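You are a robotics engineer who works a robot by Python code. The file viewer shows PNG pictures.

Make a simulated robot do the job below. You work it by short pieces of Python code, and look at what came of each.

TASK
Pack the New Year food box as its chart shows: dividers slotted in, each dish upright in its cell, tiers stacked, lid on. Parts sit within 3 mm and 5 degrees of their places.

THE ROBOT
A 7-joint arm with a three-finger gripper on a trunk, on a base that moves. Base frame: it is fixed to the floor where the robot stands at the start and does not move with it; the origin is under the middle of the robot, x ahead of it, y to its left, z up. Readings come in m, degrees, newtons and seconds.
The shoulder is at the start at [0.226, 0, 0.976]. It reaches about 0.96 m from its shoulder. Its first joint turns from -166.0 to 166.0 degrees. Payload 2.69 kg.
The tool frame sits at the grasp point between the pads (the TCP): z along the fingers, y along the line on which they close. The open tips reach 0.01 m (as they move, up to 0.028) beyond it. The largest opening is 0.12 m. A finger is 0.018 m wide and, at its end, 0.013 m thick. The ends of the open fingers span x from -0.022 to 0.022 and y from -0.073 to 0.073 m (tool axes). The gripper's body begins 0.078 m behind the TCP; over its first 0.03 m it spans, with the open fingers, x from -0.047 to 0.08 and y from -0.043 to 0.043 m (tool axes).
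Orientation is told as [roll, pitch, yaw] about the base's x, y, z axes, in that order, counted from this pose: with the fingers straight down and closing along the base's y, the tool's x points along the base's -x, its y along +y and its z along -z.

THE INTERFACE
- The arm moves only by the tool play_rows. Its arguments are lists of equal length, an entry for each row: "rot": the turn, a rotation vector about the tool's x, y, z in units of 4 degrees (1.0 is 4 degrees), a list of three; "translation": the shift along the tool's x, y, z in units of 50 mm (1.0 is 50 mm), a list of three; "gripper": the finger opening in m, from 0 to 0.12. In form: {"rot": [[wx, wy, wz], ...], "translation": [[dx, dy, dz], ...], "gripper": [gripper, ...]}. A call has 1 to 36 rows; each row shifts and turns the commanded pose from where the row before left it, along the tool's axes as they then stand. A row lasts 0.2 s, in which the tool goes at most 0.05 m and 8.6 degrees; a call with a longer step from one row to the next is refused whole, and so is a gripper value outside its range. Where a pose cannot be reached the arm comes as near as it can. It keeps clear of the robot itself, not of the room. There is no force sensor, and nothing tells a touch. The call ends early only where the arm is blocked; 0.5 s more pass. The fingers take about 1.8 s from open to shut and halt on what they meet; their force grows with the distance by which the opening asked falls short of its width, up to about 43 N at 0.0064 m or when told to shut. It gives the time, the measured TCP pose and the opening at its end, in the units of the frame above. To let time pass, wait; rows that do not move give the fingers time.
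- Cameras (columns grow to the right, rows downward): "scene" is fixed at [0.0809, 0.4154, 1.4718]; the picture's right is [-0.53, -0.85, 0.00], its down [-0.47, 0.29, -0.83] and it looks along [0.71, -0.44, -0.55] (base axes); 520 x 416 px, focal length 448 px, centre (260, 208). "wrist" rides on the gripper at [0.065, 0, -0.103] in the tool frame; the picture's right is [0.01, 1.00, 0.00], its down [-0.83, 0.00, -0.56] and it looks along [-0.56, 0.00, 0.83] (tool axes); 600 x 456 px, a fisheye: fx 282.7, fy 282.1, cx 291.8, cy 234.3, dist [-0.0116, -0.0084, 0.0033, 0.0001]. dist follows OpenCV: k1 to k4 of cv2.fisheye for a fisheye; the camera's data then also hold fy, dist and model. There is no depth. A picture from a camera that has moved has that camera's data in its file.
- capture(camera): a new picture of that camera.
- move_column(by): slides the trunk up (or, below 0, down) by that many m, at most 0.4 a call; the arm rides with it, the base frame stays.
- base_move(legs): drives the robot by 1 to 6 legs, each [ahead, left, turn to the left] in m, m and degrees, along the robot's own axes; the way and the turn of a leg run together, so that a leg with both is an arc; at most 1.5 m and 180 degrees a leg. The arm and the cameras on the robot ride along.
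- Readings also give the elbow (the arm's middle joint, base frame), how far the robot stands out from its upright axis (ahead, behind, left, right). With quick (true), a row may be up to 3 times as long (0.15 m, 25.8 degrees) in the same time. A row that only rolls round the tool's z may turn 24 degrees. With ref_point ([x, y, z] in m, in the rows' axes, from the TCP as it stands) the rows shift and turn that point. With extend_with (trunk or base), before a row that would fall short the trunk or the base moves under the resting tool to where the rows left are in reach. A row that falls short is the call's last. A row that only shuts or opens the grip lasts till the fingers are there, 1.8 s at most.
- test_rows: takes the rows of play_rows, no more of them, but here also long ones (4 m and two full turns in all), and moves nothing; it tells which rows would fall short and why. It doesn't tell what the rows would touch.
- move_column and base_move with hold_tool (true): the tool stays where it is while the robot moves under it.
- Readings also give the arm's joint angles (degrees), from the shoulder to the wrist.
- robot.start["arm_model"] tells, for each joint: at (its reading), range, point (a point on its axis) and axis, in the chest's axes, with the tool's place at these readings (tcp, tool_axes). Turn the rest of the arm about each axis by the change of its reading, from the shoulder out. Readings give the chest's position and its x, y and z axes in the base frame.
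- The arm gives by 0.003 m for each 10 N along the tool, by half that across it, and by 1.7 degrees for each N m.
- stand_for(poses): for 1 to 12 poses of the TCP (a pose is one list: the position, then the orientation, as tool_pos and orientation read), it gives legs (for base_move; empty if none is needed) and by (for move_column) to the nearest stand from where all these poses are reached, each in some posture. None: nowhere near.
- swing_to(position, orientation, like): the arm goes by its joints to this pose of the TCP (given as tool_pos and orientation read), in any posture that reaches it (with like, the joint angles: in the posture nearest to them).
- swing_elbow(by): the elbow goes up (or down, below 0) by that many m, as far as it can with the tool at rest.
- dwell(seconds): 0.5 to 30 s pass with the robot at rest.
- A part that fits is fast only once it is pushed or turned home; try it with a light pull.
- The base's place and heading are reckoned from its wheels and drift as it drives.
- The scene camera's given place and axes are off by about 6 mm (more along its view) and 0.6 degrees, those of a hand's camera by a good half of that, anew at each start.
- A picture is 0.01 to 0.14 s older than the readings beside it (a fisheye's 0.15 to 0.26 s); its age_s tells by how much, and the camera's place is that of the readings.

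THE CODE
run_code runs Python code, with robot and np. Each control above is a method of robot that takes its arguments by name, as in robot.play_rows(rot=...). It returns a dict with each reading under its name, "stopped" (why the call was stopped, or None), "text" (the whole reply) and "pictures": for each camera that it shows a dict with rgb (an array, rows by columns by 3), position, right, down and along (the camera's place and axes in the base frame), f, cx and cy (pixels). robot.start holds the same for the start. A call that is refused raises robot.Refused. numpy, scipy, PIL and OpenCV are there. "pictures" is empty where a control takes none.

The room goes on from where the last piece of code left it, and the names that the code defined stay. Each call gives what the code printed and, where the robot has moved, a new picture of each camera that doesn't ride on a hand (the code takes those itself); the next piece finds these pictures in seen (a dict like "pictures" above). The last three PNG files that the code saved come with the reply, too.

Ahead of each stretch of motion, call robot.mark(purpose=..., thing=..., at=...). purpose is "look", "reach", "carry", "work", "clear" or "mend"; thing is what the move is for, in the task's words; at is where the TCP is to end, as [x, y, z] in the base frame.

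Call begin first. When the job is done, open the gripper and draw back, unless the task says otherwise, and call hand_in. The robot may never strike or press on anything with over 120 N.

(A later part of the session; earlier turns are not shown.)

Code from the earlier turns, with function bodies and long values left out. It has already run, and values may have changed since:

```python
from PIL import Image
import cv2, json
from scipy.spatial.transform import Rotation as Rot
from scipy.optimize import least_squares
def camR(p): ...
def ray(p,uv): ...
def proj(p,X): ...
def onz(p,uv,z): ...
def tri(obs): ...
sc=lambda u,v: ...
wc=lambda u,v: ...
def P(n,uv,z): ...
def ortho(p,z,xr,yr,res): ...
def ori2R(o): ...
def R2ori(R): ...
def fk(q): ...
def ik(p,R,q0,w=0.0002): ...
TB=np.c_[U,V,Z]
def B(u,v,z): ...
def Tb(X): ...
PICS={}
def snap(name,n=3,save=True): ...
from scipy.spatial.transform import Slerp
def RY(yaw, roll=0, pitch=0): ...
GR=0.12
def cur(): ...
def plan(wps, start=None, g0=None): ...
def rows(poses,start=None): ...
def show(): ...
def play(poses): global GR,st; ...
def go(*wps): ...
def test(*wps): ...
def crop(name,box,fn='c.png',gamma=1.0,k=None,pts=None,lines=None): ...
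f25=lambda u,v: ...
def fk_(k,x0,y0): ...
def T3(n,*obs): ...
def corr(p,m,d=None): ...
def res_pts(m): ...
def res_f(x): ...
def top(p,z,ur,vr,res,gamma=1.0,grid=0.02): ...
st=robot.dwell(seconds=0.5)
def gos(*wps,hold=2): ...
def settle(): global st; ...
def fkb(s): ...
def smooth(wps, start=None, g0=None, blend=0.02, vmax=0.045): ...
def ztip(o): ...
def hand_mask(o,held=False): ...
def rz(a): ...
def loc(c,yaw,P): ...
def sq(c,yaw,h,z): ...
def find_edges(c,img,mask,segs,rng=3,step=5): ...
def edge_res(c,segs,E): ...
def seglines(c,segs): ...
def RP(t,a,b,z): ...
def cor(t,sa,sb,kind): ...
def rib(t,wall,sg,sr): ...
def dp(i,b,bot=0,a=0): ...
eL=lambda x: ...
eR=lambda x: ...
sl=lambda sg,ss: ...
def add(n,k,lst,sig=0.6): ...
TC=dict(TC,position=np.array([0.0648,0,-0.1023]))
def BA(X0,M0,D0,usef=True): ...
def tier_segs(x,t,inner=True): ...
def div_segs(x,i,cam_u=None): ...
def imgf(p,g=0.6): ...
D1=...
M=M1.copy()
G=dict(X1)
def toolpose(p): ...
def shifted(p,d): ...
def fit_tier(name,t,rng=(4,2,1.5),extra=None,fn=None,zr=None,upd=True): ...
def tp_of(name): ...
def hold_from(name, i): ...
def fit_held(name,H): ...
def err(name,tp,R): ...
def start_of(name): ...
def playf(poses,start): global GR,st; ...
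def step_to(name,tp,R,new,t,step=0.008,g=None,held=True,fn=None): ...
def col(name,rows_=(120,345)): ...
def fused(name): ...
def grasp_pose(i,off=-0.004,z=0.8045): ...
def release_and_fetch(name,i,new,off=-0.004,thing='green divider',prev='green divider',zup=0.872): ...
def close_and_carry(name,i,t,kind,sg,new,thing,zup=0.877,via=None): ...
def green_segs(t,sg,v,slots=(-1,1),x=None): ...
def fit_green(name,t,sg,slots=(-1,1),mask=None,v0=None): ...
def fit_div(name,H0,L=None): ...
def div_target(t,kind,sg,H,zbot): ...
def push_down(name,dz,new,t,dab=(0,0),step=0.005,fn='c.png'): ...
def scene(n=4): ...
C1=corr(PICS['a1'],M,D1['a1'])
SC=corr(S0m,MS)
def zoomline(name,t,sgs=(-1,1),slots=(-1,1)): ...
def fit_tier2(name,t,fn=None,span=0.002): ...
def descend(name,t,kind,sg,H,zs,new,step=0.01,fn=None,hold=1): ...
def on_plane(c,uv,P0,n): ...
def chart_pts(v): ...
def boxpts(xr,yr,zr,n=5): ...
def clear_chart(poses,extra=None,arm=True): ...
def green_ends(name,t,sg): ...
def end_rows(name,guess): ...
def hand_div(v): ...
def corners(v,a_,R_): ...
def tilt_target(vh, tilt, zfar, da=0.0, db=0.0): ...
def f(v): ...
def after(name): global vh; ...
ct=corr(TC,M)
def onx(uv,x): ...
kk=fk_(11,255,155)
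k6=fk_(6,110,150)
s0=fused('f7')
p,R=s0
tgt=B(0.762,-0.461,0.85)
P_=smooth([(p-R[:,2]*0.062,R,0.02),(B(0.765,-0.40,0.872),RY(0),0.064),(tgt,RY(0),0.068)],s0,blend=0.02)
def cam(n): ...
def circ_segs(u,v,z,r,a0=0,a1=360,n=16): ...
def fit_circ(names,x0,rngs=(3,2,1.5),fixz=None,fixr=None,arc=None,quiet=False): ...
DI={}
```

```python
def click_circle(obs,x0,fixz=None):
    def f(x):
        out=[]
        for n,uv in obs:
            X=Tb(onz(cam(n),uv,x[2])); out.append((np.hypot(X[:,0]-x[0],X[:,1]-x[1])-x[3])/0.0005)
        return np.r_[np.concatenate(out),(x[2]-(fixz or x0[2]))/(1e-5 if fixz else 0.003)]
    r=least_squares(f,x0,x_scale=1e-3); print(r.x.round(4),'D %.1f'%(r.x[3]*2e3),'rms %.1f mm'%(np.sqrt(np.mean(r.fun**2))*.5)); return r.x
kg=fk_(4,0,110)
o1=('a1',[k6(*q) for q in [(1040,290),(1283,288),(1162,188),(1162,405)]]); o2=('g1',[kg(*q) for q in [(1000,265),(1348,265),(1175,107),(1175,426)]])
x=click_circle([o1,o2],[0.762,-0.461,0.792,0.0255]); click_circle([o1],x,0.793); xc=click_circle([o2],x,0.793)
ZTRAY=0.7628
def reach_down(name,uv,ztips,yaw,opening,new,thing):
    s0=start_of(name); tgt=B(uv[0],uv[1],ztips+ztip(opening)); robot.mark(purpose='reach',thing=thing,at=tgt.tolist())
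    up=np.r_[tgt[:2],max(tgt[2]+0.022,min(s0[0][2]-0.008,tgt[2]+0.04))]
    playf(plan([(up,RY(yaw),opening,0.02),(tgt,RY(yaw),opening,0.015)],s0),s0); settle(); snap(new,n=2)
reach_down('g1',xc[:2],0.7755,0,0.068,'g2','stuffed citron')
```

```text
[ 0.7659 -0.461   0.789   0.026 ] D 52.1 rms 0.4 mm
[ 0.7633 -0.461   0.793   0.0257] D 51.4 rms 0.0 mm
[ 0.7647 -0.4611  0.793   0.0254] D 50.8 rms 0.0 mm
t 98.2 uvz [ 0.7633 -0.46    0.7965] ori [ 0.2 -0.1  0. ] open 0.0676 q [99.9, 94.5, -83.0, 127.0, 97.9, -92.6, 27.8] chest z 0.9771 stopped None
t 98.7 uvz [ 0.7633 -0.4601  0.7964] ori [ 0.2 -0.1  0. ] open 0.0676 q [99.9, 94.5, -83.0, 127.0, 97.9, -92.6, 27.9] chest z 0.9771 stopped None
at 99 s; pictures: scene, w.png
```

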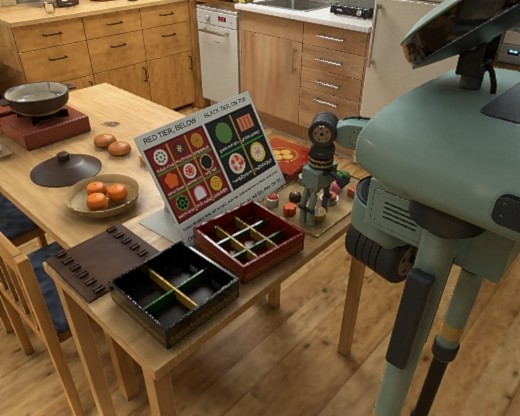

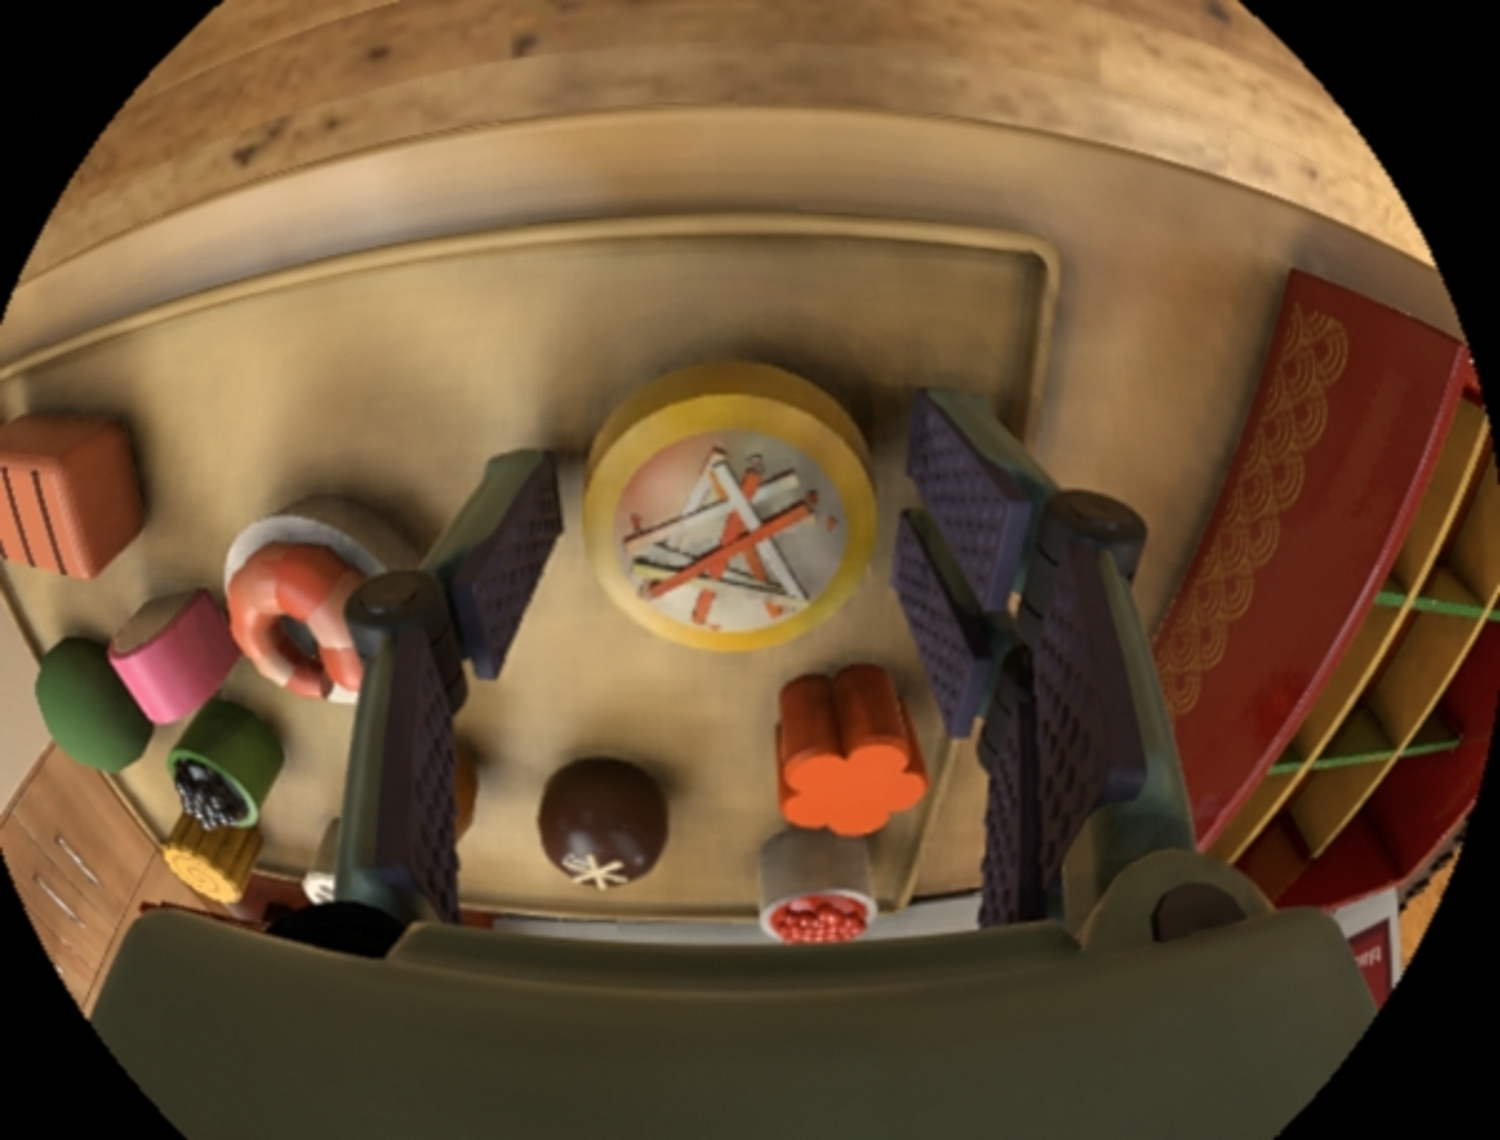

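```python
x=click_circle([('g1',o2[1]),('g2',[f25(*q) for q in [(583,520),(878,520),(732,393),(732,652)]])],xc)
x=click_circle([('g2',[f25(*q) for q in [(583,520),(878,520),(732,393),(732,652)]])],xc,0.7925)
a,R=tp_of('g2'); print('in hand',R.T@(x[:3]-a))
CB=(G['h']-G['w']+0.002)/2; CR=(G['h']-G['w']+G['g']+0.002)/2; ZF=0.7698
def cell(t,i,j):
    k=CB if t=='b' else CR
    return loc((G[t+'u'],G[t+'v']),G[t+'y'],[i*k,j*k,0])
def grip(name,width,dxy=None):
    s0=fused(name); p,R=s0; P_=[]
    if dxy is not None: p=p+R@np.r_[dxy,0]; P_=[(p,R,GR)]
    playf(P_+[(p,R,width)],s0); return p,R
def carry(s0,t,i,j,psi,inhand,zgrasp,zstop,new,thing,zup=0.872,via=None,dab=(0,0)):
    p,R=s0; Rt=ori2R([0,0,G[t+'y']+psi]); c=cell(t,i,j)+rz(G[t+'y'])@np.r_[dab,0]-Rt@np.r_[inhand,0]; c[2]=zstop; tp=TB@c; Rt=TB@Rt
    robot.mark(purpose='carry',thing=thing,at=[tp[0],tp[1],zgrasp+ZF-ZTRAY])
    P_=smooth([(np.r_[p[:2],p[2]+0.035],R,GR),(np.r_[p[:2],zup],Slerp([0,1],Rot.from_matrix([R,Rt]))(0.08).as_matrix(),GR)]+(via or [])+[(np.r_[tp[:2],zup],Rt,GR),(np.r_[tp[:2],max(zstop,0.848)],Rt,GR)],s0,blend=0.018)
    if zstop<0.847: P_+=plan([(tp,Rt,GR,0.018)],P_[-1][:2])
    g=clear_chart(P_,arm=False); assert g>0.02
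    tr=robot.test_rows(**rows(P_,s0))['text']; assert 'every row' in tr,tr
    playf(P_,s0); settle(); snap(new,n=2,save=False)
    Image.fromarray(PICS[new]['rgb']).resize((1500,1140),Image.BICUBIC).save('w.png')
INH=(R.T@(x[:3]-a))[:2]*[1,0]; ZG=fused('g2')[0][2]
s0=grip('g2',0.0485)
carry(s0,'b',-1,-1,0,INH,ZG,ZG+0.007+0.011,'g3','stuffed citron')
```

```text
[ 0.7661 -0.4611  0.7889  0.026 ] D 52.0 rms 0.3 mm
[ 0.7637 -0.4611  0.7925  0.0251] D 50.1 rms 0.1 mm
in hand [ 0.0015 -0.0003  0.005 ]
t 99.5 uvz [ 0.7634 -0.4601  0.7966] ori [-0.2  0.2  0. ] open 0.0515 q [99.6, 94.8, -83.1, 126.9, 97.9, -92.9, 28.1] chest z 0.9771 stopped None
chart gap: hand 0.145 
t 102.9 uvz [ 0.7591 -0.0617  0.8139] ori [-0.2  0.4  0.4] open 0.0515 q [37.6, 104.4, -83.7, 131.4, 105.3, -85.2, 93.9] chest z 0.9762 stopped None
t 103.4 uvz [ 0.7591 -0.0617  0.8144] ori [-0.2  0.4  0.4] open 0.0515 q [37.6, 104.4, -83.6, 131.4, 105.4, -85.2, 93.9] chest z 0.9762 stopped None
at 103 s; pictures: scene, w.png
```

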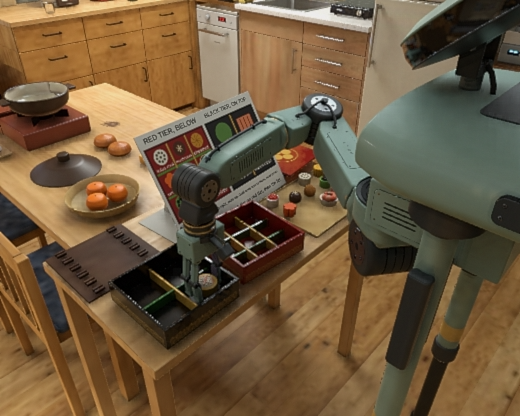

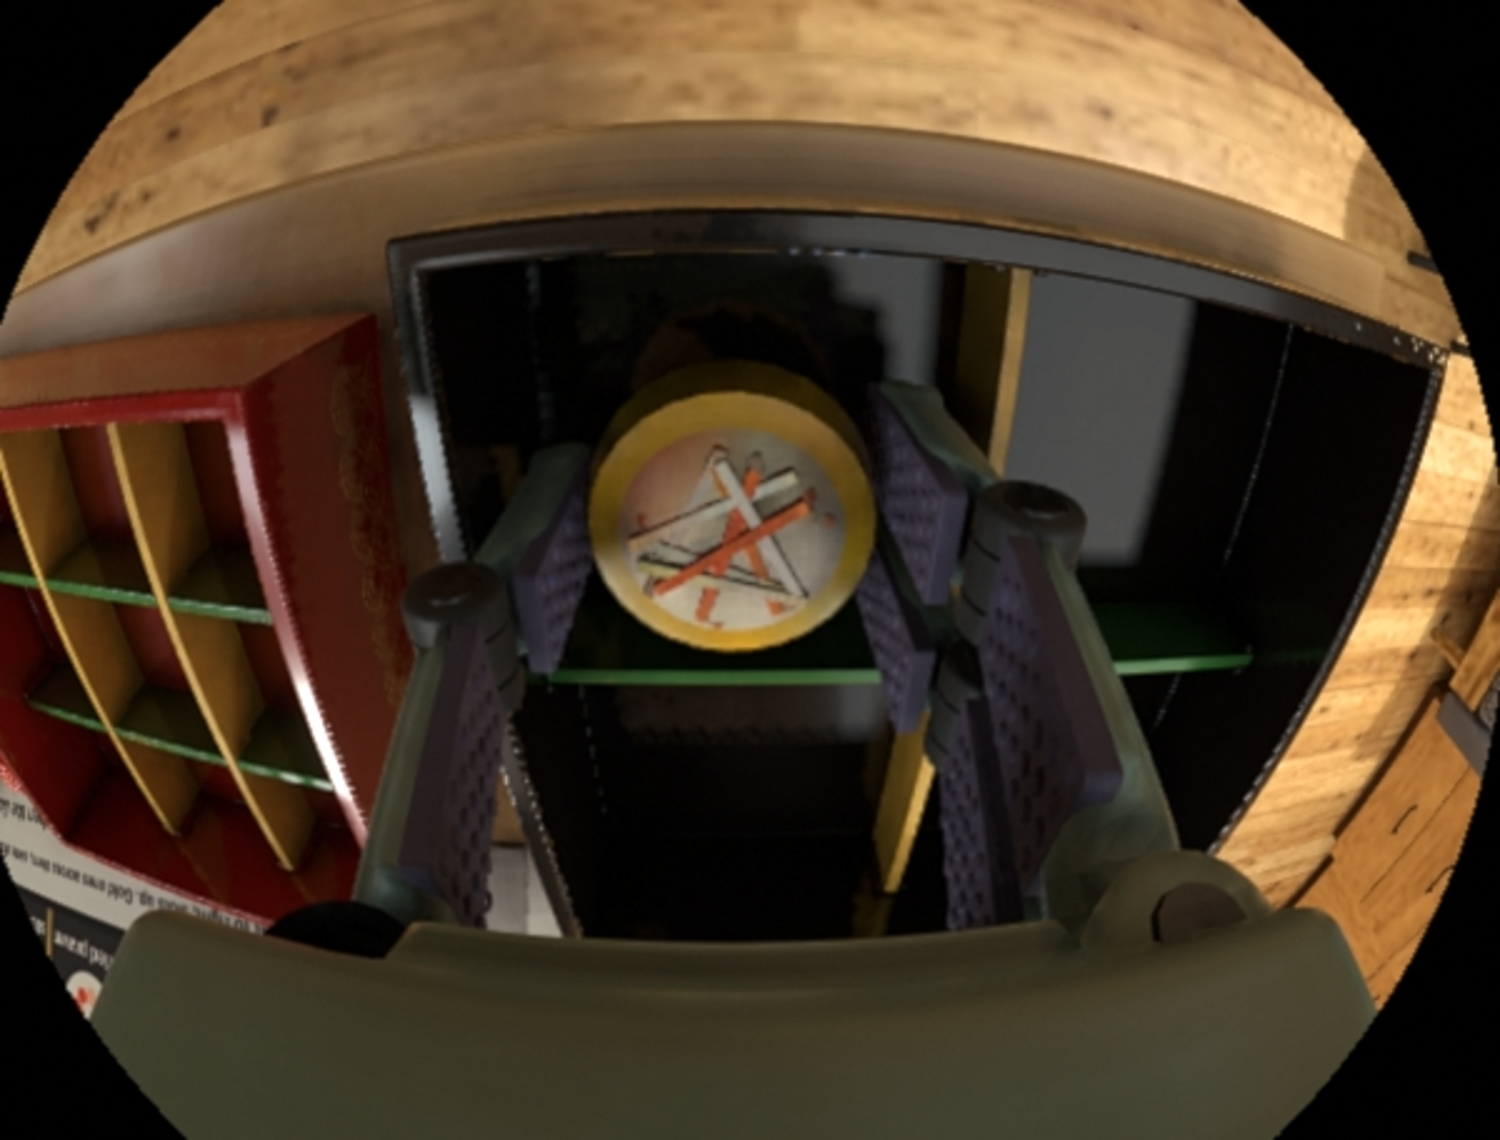

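```python
LOG=[]
def playf(poses,start):
    global st,GR
    rw=rows(poses,start); st=robot.play_rows(**rw); GR=poses[-1][2]; show()
    T=np.eye(4); T[:3,:3]=start[1].T@poses[-1][1]; T[:3,3]=start[1].T@(poses[-1][0]-start[0])
    LOG.append(dict(T=T,obs=[(np.array(st['tool_pos']),ori2R(st['orientation']))])); return st
def grid_segs(x,t):
    c=(x[t+'u'],x[t+'v']); z=x['zf']+x['hd']; L=x['L']; S=[]
    for sg in ((-1,1) if t=='r' else (0,)):
        for e in (-0.002,0.002):
            K=loc(c,x[t+'y'],[[sg*x['g']+e,-L,z],[sg*x['g']+e,L,z],[-L,sg*x['g']+e,z],[L,sg*x['g']+e,z]]); S+=[(K[0],K[1]),(K[2],K[3])]
    return S
def all_segs(x,t): return tier_segs(x,t)+grid_segs(x,t)
def locate(name,t,fn='c.png',heldr=0.027,upd=False,zoff=0.0,marks=True):
    p=PICS[name]; img=imgf(p,0.6 if t=='r' else 0.5); mask=hand_mask(p['open']).copy()
    if heldr:
        m=np.zeros((456,600),np.uint8); tt=np.linspace(0,6.28,20); Q=np.array([[heldr*np.cos(a),heldr*np.sin(a),z] for a in tt for z in (0.0,0.045)])
        cv2.fillConvexPoly(m,cv2.convexHull(proj(ct,Q).astype(np.int32)),1); mask|=m>0
    x=dict(G); x['zr']+=zoff; x['zf']+=zoff
    def un(v):
        y=dict(x); y[t+'u'],y[t+'v'],y[t+'y']=v[:3]; return y,corr(p,M,np.r_[0,0,v[3],v[4],v[5],0])
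    v0=np.r_[x[t+'u'],x[t+'v'],x[t+'y'],0,0,0]; best=None
    for du,dv in [(0,0),(.002,0),(-.002,0),(0,.002),(0,-.002)]:
        v=v0+[du,dv,0,0,0,0]
        for r_ in (3,2,1.5):
            y,c=un(v); E=find_edges(c,img,mask,all_segs(y,t),rng=r_,step=7)
            def f(v):
                y,c=un(v); r=edge_res(c,all_segs(y,t),E)/0.7
                return np.r_[np.sign(r)*np.sqrt(2*np.log1p(r*r/2))*0.6,v[3]/0.0007,np.degrees(v[4:])/0.07,(v[:2]-v0[:2])/0.003]
            v=least_squares(f,v,x_scale=[.001,.001,.1,.001,.001,.001],max_nfev=12).x
        y,c=un(v); r=edge_res(c,all_segs(y,t),E); s_=np.exp(-r**2/0.8).sum()
        if best is None or s_>best[0]: best=(s_,v,len(r))
    v=best[1]; y,c=un(v); p['d']=np.r_[0,0,v[3],v[4],v[5],0]; p['tier']=y
    print('tier',t,v[:3],'dz %.4f'%v[3],'score %d/%d'%(best[0],best[2]),'vs kept',v[:3]-v0[:3])
    if upd: G[t+'u'],G[t+'v'],G[t+'y']=v[:3]
    if fn: crop(name,(50,0,550,380),fn,0.6,k=3,lines=seglines(c,all_segs(y,t)))
    return y
def cell_err(name,t,i,j,inhand):
    y=PICS[name]['tier']; a,R=tp_of(name); k=CB if t=='b' else CR
    e=((a+R@np.r_[inhand,0.02])-[y[t+'u'],y[t+'v'],0])@rz(y[t+'y'])-[i*k,j*k,0]
    print('dish off the cell centre (a,b) mm',(e[:2]*1e3).round(1),'tcp z %.4f'%a[2],'ori',R2ori(rz(y[t+'y']).T@R).round(2)); return e[:2]
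locate('g3','b'); e=cell_err('g3','b',-1,-1,INH)
```

```text
tier b [ 0.7996 -0.0129  0.537 ] dz 0.0009 score 165/208 vs kept [-0.0003 -0.0006 -0.113 ]
c.png k 3 origin 50 0
dish off the cell centre (a,b) mm [ 3.5 -2.7] tcp z 0.8135 ori [-0.05  0.32 -0.11]
at 103 s; pictures: c.png
```

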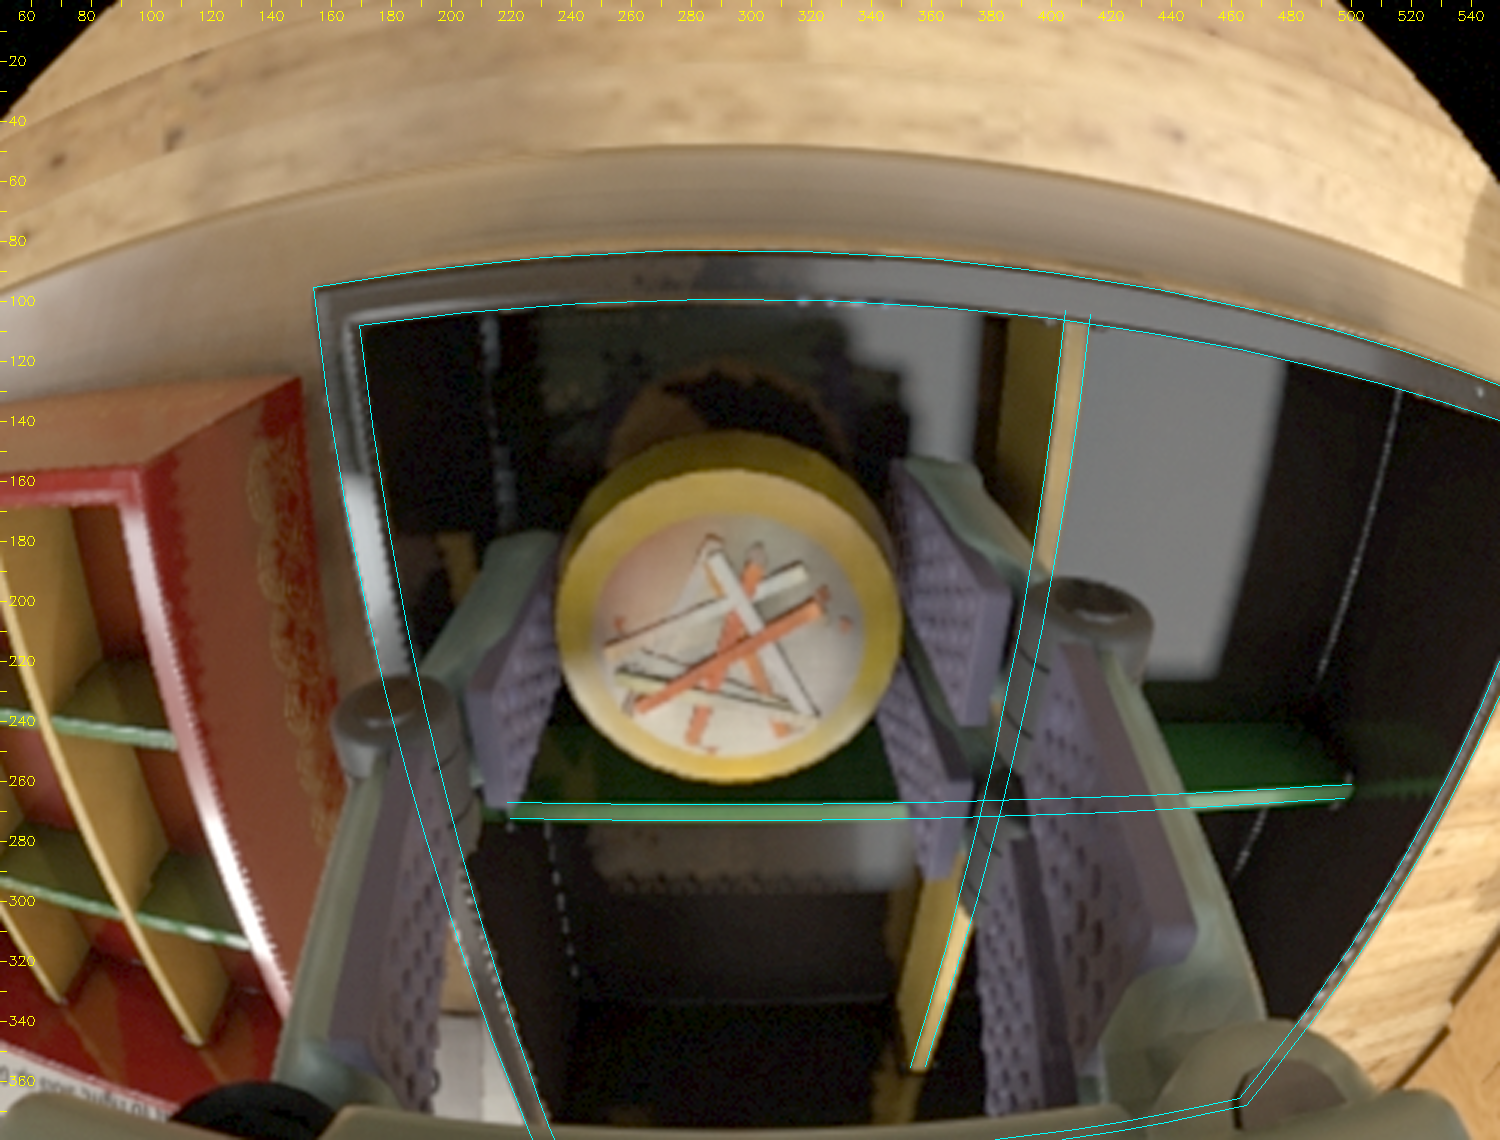

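```python
def set_down(name,t,e,z,psi,open_to,thing):
    y=PICS[name]['tier']; s0=start_of(name); p,R=s0; d=TB@rz(y[t+'y'])@np.r_[-e,0]; Rt=TB@ori2R([0,0,y[t+'y']+psi]); tp=np.r_[(p+d)[:2],z]
    P_=[(np.r_[tp[:2],p[2]-0.3*(p[2]-z)],Rt,GR)]; P_+=plan([(tp,Rt,GR,0.008)],P_[-1][:2]); P_+=[(tp,Rt,GR)]
    playf(P_,s0); robot.mark(purpose='clear',thing=thing,at=[tp[0],tp[1],0.868]); playf([(tp,Rt,open_to)],(tp,Rt)); return tp,Rt
sr=set_down('g3','b',e,ZG+0.0068,0,0.057,'stuffed citron')
snap('g4',n=2)
for n,pts,z in [('a1',[k6(543,362),k6(573,432)],0.7628),('g1',[kg(462,388),kg(505,470)],0.7628),('g2',[f25(205,590),f25(243,655)],0.7628)]: print('fish base',Tb(onz(cam(n),pts,z)))
for nm,a_,b_,c_ in [('ridge near',(425,432),(335,478),(116,662)),('ridge far',(462,520),(380,572),(160,724))]:
    X,r=tri([(cam('a1'),np.array(k6(*a_))),(cam('g1'),np.array(kg(*b_))),(cam('g2'),np.array(f25(*c_)))]); print(nm,Tb(X),r)
for nm,a_,b_ in [('sal far left top',(440,338),(305,363)),('sal near left top',(437,208),(285,212)),('sal near right top',(224,190),(120,203)),('sal near left bot',(474,166),(366,152))]:
    X,r=tri([(cam('a1'),np.array(k6(*a_))),(cam('g1'),np.array(kg(*b_)))]); print(nm,Tb(X),r)
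X,r=tri([(cam('g1'),np.array(kg(265,573))),(cam('g2'),np.array(f25(93,704))),(SC,np.array(kk(958,237)))]); print('rice',Tb(X),r)
X,r=tri([(cam('a1'),np.array(k6(1005,634))),(cam('g1'),np.array(kg(1002,704))),(cam('g2'),np.array(f25(604,822))),(SC,np.array(kk(443,464)))]); print('mush',Tb(X),r)
X,r=tri([(cam('a1'),np.array(k6(790,602))),(cam('a2'),np.array(f25(137,537))),(SC,np.array(kk(603,396)))]); print('chest',Tb(X),r)
```

```text
t 104.3 uvz [ 0.7543 -0.058   0.8033] ori [0.2 0.  0.5] open 0.0515 q [37.0, 103.9, -84.8, 132.4, 103.7, -84.2, 95.3] chest z 0.9763 stopped None
t 105.3 uvz [ 0.7542 -0.0581  0.8033] ori [-0.1 -0.3  0.4] open 0.0572 q [36.7, 104.1, -84.9, 132.5, 103.5, -84.3, 95.6] chest z 0.9762 stopped None
fish base [[ 0.7941 -0.609   0.7628]
 [ 0.8141 -0.6044  0.7628]]
fish base [[ 0.7962 -0.6106  0.7628]
 [ 0.8169 -0.606   0.7628]]
fish base [[ 0.795  -0.61    0.7628]
 [ 0.8184 -0.6058  0.7628]]
ridge near [ 0.7999 -0.6319  0.7895] [array([0.4, 1.4]), array([-0.8, -1.4]), array([ 0.2, -1.3])]
ridge far [ 0.8232 -0.6274  0.7906] [array([0. , 0.8]), array([ 0.5, -1.1]), array([-0.7, -0.2])]
sal far left top [ 0.7705 -0.6204  0.7959] [array([-0.1,  0.9]), array([ 0.1, -1.5])]
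sal near left top [ 0.7417 -0.6177  0.7912] [array([-0.3,  1.4]), array([ 0.5, -2.6])]
sal near right top [ 0.7334 -0.6698  0.791 ] [array([-0.1,  0.6]), array([ 0.2, -1.1])]
sal near left bot [ 0.7411 -0.6173  0.7653] [array([-0.1,  0.2]), array([ 0.1, -0.4])]
rice [ 0.8404 -0.6946  0.7725] [array([-1.2, -0.5]), array([0.1, 1.1]), array([-0.2,  0.4])]
mush [ 0.8673 -0.497   0.7752] [array([0.1, 0.3]), array([-0.3, -0.9]), array([-0.1,  0.9]), array([0. , 0.1])]
chest [ 0.8559 -0.5507  0.7774] [array([0. , 0.3]), array([-0.1, -0. ]), array([0. , 0.1])]
at 105 s; pictures: scene, w.png
```

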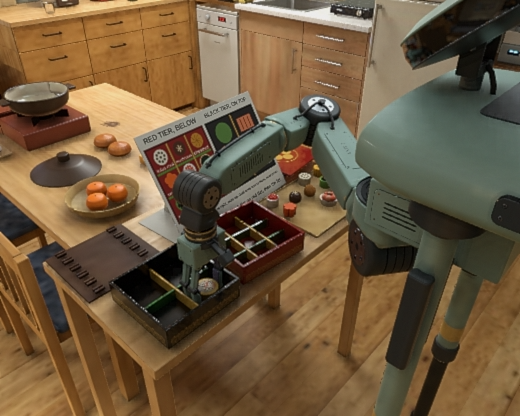

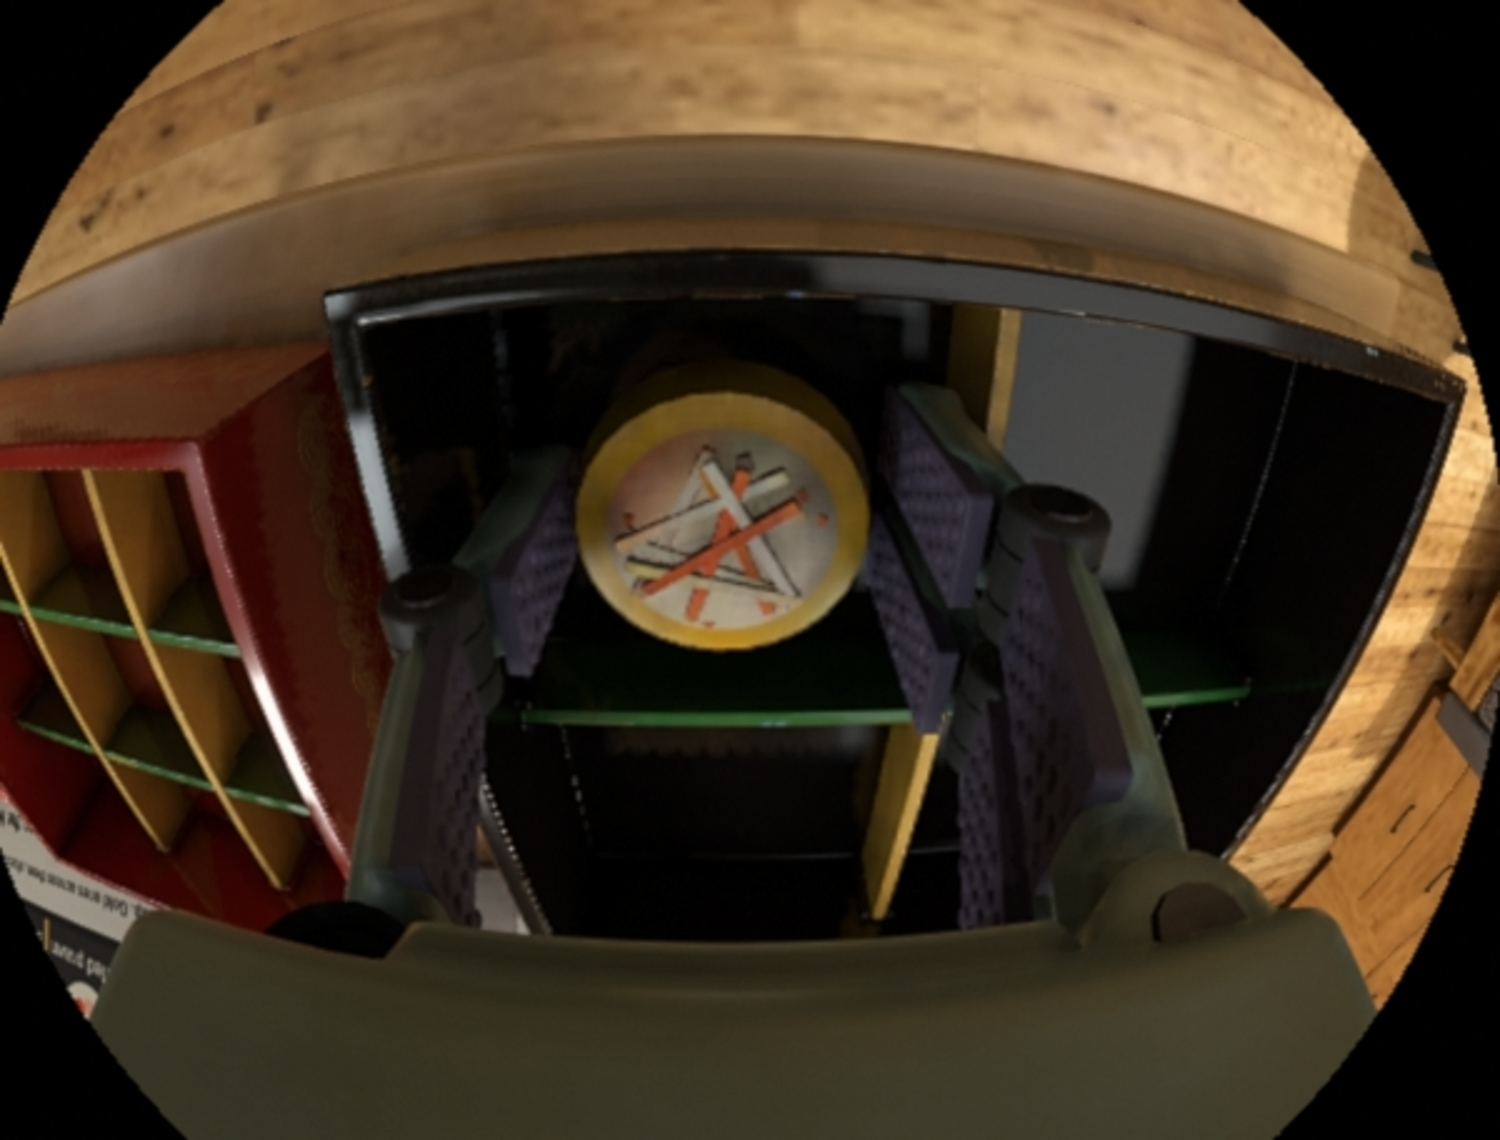

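```python
TRAY={'prawn':(0.790,-0.556,0.0265),'fish':(0.8095,-0.6255,0.0113,0.018,11.6),'salmon':(0.7545,-0.646,0.0175,0.0265,-8.7),'kelp':(0.7418,-0.697,0.0145),'rice':(0.8404,-0.693,0.026),'bean':(0.8537,-0.6235,0.018),'lotus':(0.9095,-0.5933,0.0185),'omelette':(0.9095,-0.666,0.018),'chestnut':(0.856,-0.551,0.017),'mushroom':(0.867,-0.497,0.017),'carrot':(0.833,-0.432,0.0185),'roe':(0.899,-0.434,0.018)}
def fing_pts(o):
    A=[[x,-(o/2+y)] for x in np.linspace(-.009,.009,5) for y in np.linspace(0,.013,4)]+[[x,o/2+y] for x in np.linspace(-.022,.022,10) for y in np.linspace(0,.013,4)]
    return np.array(A)
def dist_to(P,s):
    if len(s)==3: return np.hypot(P[:,0]-s[0],P[:,1]-s[1])-s[2]
    Q=np.abs((P-s[:2])@rz(s[4])[:2,:2])-s[2:4]; return np.linalg.norm(np.maximum(Q,0),axis=1)+np.minimum(Q.max(1),0)
def room(n,o,yaw,gone=()):
    P=fing_pts(o)@ori2R([0,0,yaw])[:2,:2].T+TRAY[n][:2]
    d={k:dist_to(P,np.array(s)).min() for k,s in TRAY.items() if k!=n and k not in gone}
    edge=np.where(P[:,1]>-0.557,0.9531-(P[:,1]+0.557)*0.088+0.012,0.939-(P[:,1]+0.556)*0.11); d['back']=(edge-P[:,0]).min()
    k=min(d,key=d.get); return d[k],k
def table(n,o,gone=()): print(n,' '.join('%d:%.0f'%(y,room(n,o,y,gone)[0]*1e3) for y in range(-90,226,15)))
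table('prawn',0.067); g=['prawn']
table('salmon',0.049,g); table('rice',0.066,g+['salmon']); table('fish',0.036,g+['salmon','rice'])
g+=['salmon','rice']
for n in ('carrot','roe','mushroom','chestnut','kelp','bean','lotus','omelette'): table(n,0.05,g+['fish'] if n in('bean','lotus','omelette') else g)
```

```text
prawn -90:3 -75:2 -60:-2 -45:4 -30:16 -15:11 0:7 15:7 30:7 45:10 60:12 75:4 90:3 105:2 120:7 135:17 150:9 165:3 180:4 195:7 210:3 225:3
salmon -90:6 -75:9 -60:4 -45:3 -30:-0 -15:1 0:-1 15:4 30:13 45:22 60:16 75:9 90:8 105:9 120:1 135:-5 150:-1 165:1 180:-1 195:-5 210:0 225:9
rice -90:6 -75:10 -60:9 -45:4 -30:3 -15:7 0:5 15:2 30:7 45:4 60:7 75:14 90:11 105:10 120:9 135:12 150:7 165:7 180:6 195:9 210:8 225:11
fish -90:-5 -75:-6 -60:-10 -45:-10 -30:-3 -15:3 0:9 15:17 30:12 45:6 60:-2 75:-6 90:-5 105:-6 120:-4 135:3 150:10 165:15 180:12 195:5 210:-1 225:-7
carrot -90:10 -75:7 -60:4 -45:9 -30:18 -15:25 0:20 15:17 30:18 45:18 60:12 75:9 90:10 105:9 120:13 135:22 150:23 165:15 180:13 195:17 210:16 225:7
roe -90:10 -75:9 -60:11 -45:12 -30:15 -15:15 0:17 15:23 30:16 45:7 60:4 75:8 90:10 105:7 120:4 135:9 150:16 165:14 180:10 195:12 210:19 225:14
mushroom -90:23 -75:14 -60:9 -45:6 -30:-0 -15:0 0:-1 15:2 30:11 45:14 60:11 75:16 90:18 105:10 120:2 135:-5 150:-3 165:0 180:-1 195:-5 210:-2 225:7
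chestnut -90:7 -75:10 -60:2 -45:-5 -30:-3 -15:0 0:-1 15:-5 30:-2 45:7 60:11 75:12 90:18 105:23 120:15 135:6 150:-0 165:0 180:-1 195:2 210:7 225:11
kelp -90:37 -75:36 -60:40 -45:41 -30:37 -15:36 0:41 15:50 30:57 45:65 60:66 75:57 90:48 105:42 120:40 135:41 150:41 165:45 180:53 195:63 210:69 225:60
bean -90:1 -75:5 -60:7 -45:4 -30:1 -15:6 0:15 15:14 30:12 45:14 60:14 75:14 90:9 105:6 120:7 135:6 150:11 165:16 180:16 195:9 210:9 225:14
lotus -90:-7 -75:-8 -60:-10 -45:-10 -30:-7 -15:-1 0:8 15:8 30:9 45:3 60:-3 75:-5 90:-5 105:-6 120:-5 135:-2 150:2 165:7 180:14 195:6 210:-2 225:-8
omelette -90:1 -75:0 -60:-2 -45:-2 -30:1 -15:7 0:15 15:9 30:9 45:11 60:5 75:3 90:3 105:2 120:3 135:6 150:12 165:15 180:16 195:14 210:6 225:0
at 105 s; pictures: none, as the robot has not moved
```

```python
def fetch(name,n,yaw,opening,ztips,new,thing,zup=0.866,uv=None,via=None):
    s0=fused(name); p,R=s0; uv=TRAY[n][:2] if uv is None else uv; tp=B(uv[0],uv[1],ztips+ztip(opening)); Rt=RY(yaw)
    robot.mark(purpose='reach',thing=thing,at=tp.tolist())
    Rm=Slerp([0,1],Rot.from_matrix([R,Rt]))(0.05).as_matrix()
    P_=smooth([(np.r_[p[:2],0.848],R,GR),(np.r_[p[:2],zup],Rm,GR)]+(via or [])+[(np.r_[tp[:2],zup-0.004],Rt,opening),(np.r_[tp[:2],max(0.832,tp[2])],Rt,opening)],s0,blend=0.016)
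    if tp[2]<0.831: P_+=plan([(tp,Rt,opening,0.018)],P_[-1][:2],opening)
    g=clear_chart(P_,arm=False); assert g>0.015
    tr=robot.test_rows(**rows(P_,s0))['text']; assert 'every row' in tr,tr
    playf(P_,s0); settle(); snap(new,n=2,save=False)
    L_=[] 
    for k,s in TRAY.items():
        if k==n and len(s)==3: L_+=seglines(cam(new),circ_segs(s[0],s[1],TOPZ[k],s[2]))
    crop(new,(130,60,460,380),'w.png',0.8,k=4,lines=L_)
TOPZ=dict(prawn=0.782,kelp=0.7985,rice=0.774,bean=0.7885,lotus=0.7896,omelette=0.7925,chestnut=0.777,mushroom=0.776,carrot=0.7916,roe=0.7885)
kw=fk_(4,130,60)
fetch('g4','prawn',-30,0.069,0.772,'h1','curled prawn')
```

```text
chart gap: hand 0.121 
t 109.3 uvz [ 0.7901 -0.5552  0.7944] ori [ -0.3   0.1 -30.1] open 0.0688 q [99.6, 95.3, -85.2, 111.4, 96.6, -92.9, 42.5] chest z 0.9746 stopped None
t 109.8 uvz [ 0.79   -0.5552  0.7947] ori [ -0.3   0.1 -30.1] open 0.0688 q [99.6, 95.3, -85.2, 111.4, 96.6, -92.9, 42.6] chest z 0.9746 stopped None
w.png k 4 origin 130 60
at 110 s; pictures: scene, w.png
```

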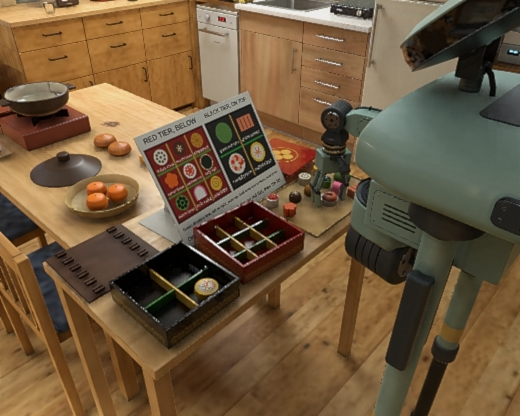

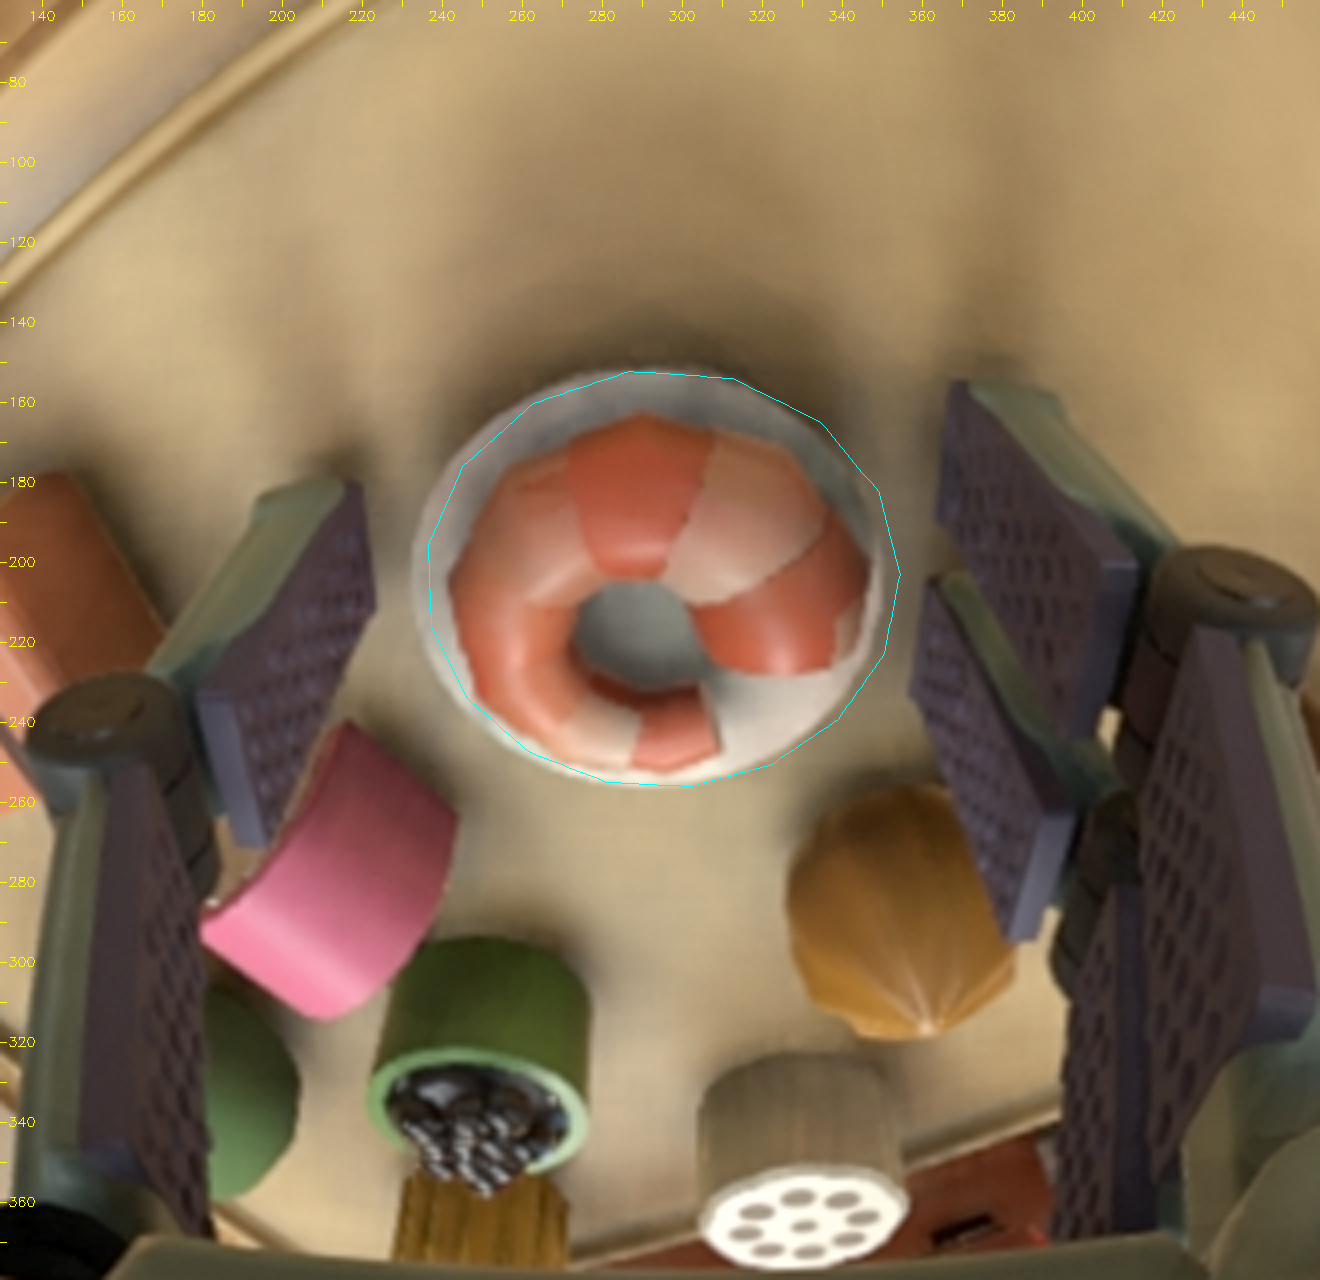

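```python
def in_hand(name,pts,z,r0,uv0):
    x=click_circle([(name,[kw(*q) for q in pts])],[uv0[0],uv0[1],z,r0],z); a,R=tp_of(name); h=R.T@(x[:3]-a); print('in hand mm',(h*1e3).round(1)); return h,x[3]*2
h,D=in_hand('h1',[(411,570),(883,570),(648,364),(648,787)],0.782,0.0265,TRAY['prawn'])
INH=h[:2]*[1,0]; ZG=fused('h1')[0][2]
s0=grip('h1',0.0505)
carry(s0,'b',-1,1,0,INH,ZG,ZG+0.007+0.012,'h2','curled prawn')
locate('h2','b'); e=cell_err('h2','b',-1,1,INH)
```

```text
[ 0.7889 -0.5574  0.782   0.0269] D 53.7 rms 0.2 mm
in hand mm [-0.4 -0.5 13.1]
t 110.6 uvz [ 0.79   -0.5552  0.7948] ori [ -0.3   0.1 -30.1] open 0.0527 q [99.6, 95.3, -85.2, 111.4, 96.6, -92.9, 42.6] chest z 0.9746 stopped None
chart gap: hand 0.125 
t 115.0 uvz [0.7518 0.0349 0.8171] ori [ 0.5 -0.2  0.4] open 0.0527 q [20.4, 104.9, -85.7, 122.3, 104.6, -85.2, 101.8] chest z 0.9749 stopped None
t 115.5 uvz [0.7517 0.0348 0.8173] ori [ 0.5 -0.3  0.4] open 0.0527 q [20.4, 104.9, -85.6, 122.3, 104.7, -85.2, 101.8] chest z 0.9748 stopped None
tier b [ 0.7998 -0.0113  1.1842] dz 0.0006 score 166/229 vs kept [-0.0001  0.001   0.5342]
c.png k 3 origin 50 0
dish off the cell centre (a,b) mm [0.1 1.7] tcp z 0.8172 ori [ 0.53 -0.16 -0.64]
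at 115 s; pictures: scene, w.png, c.png
```

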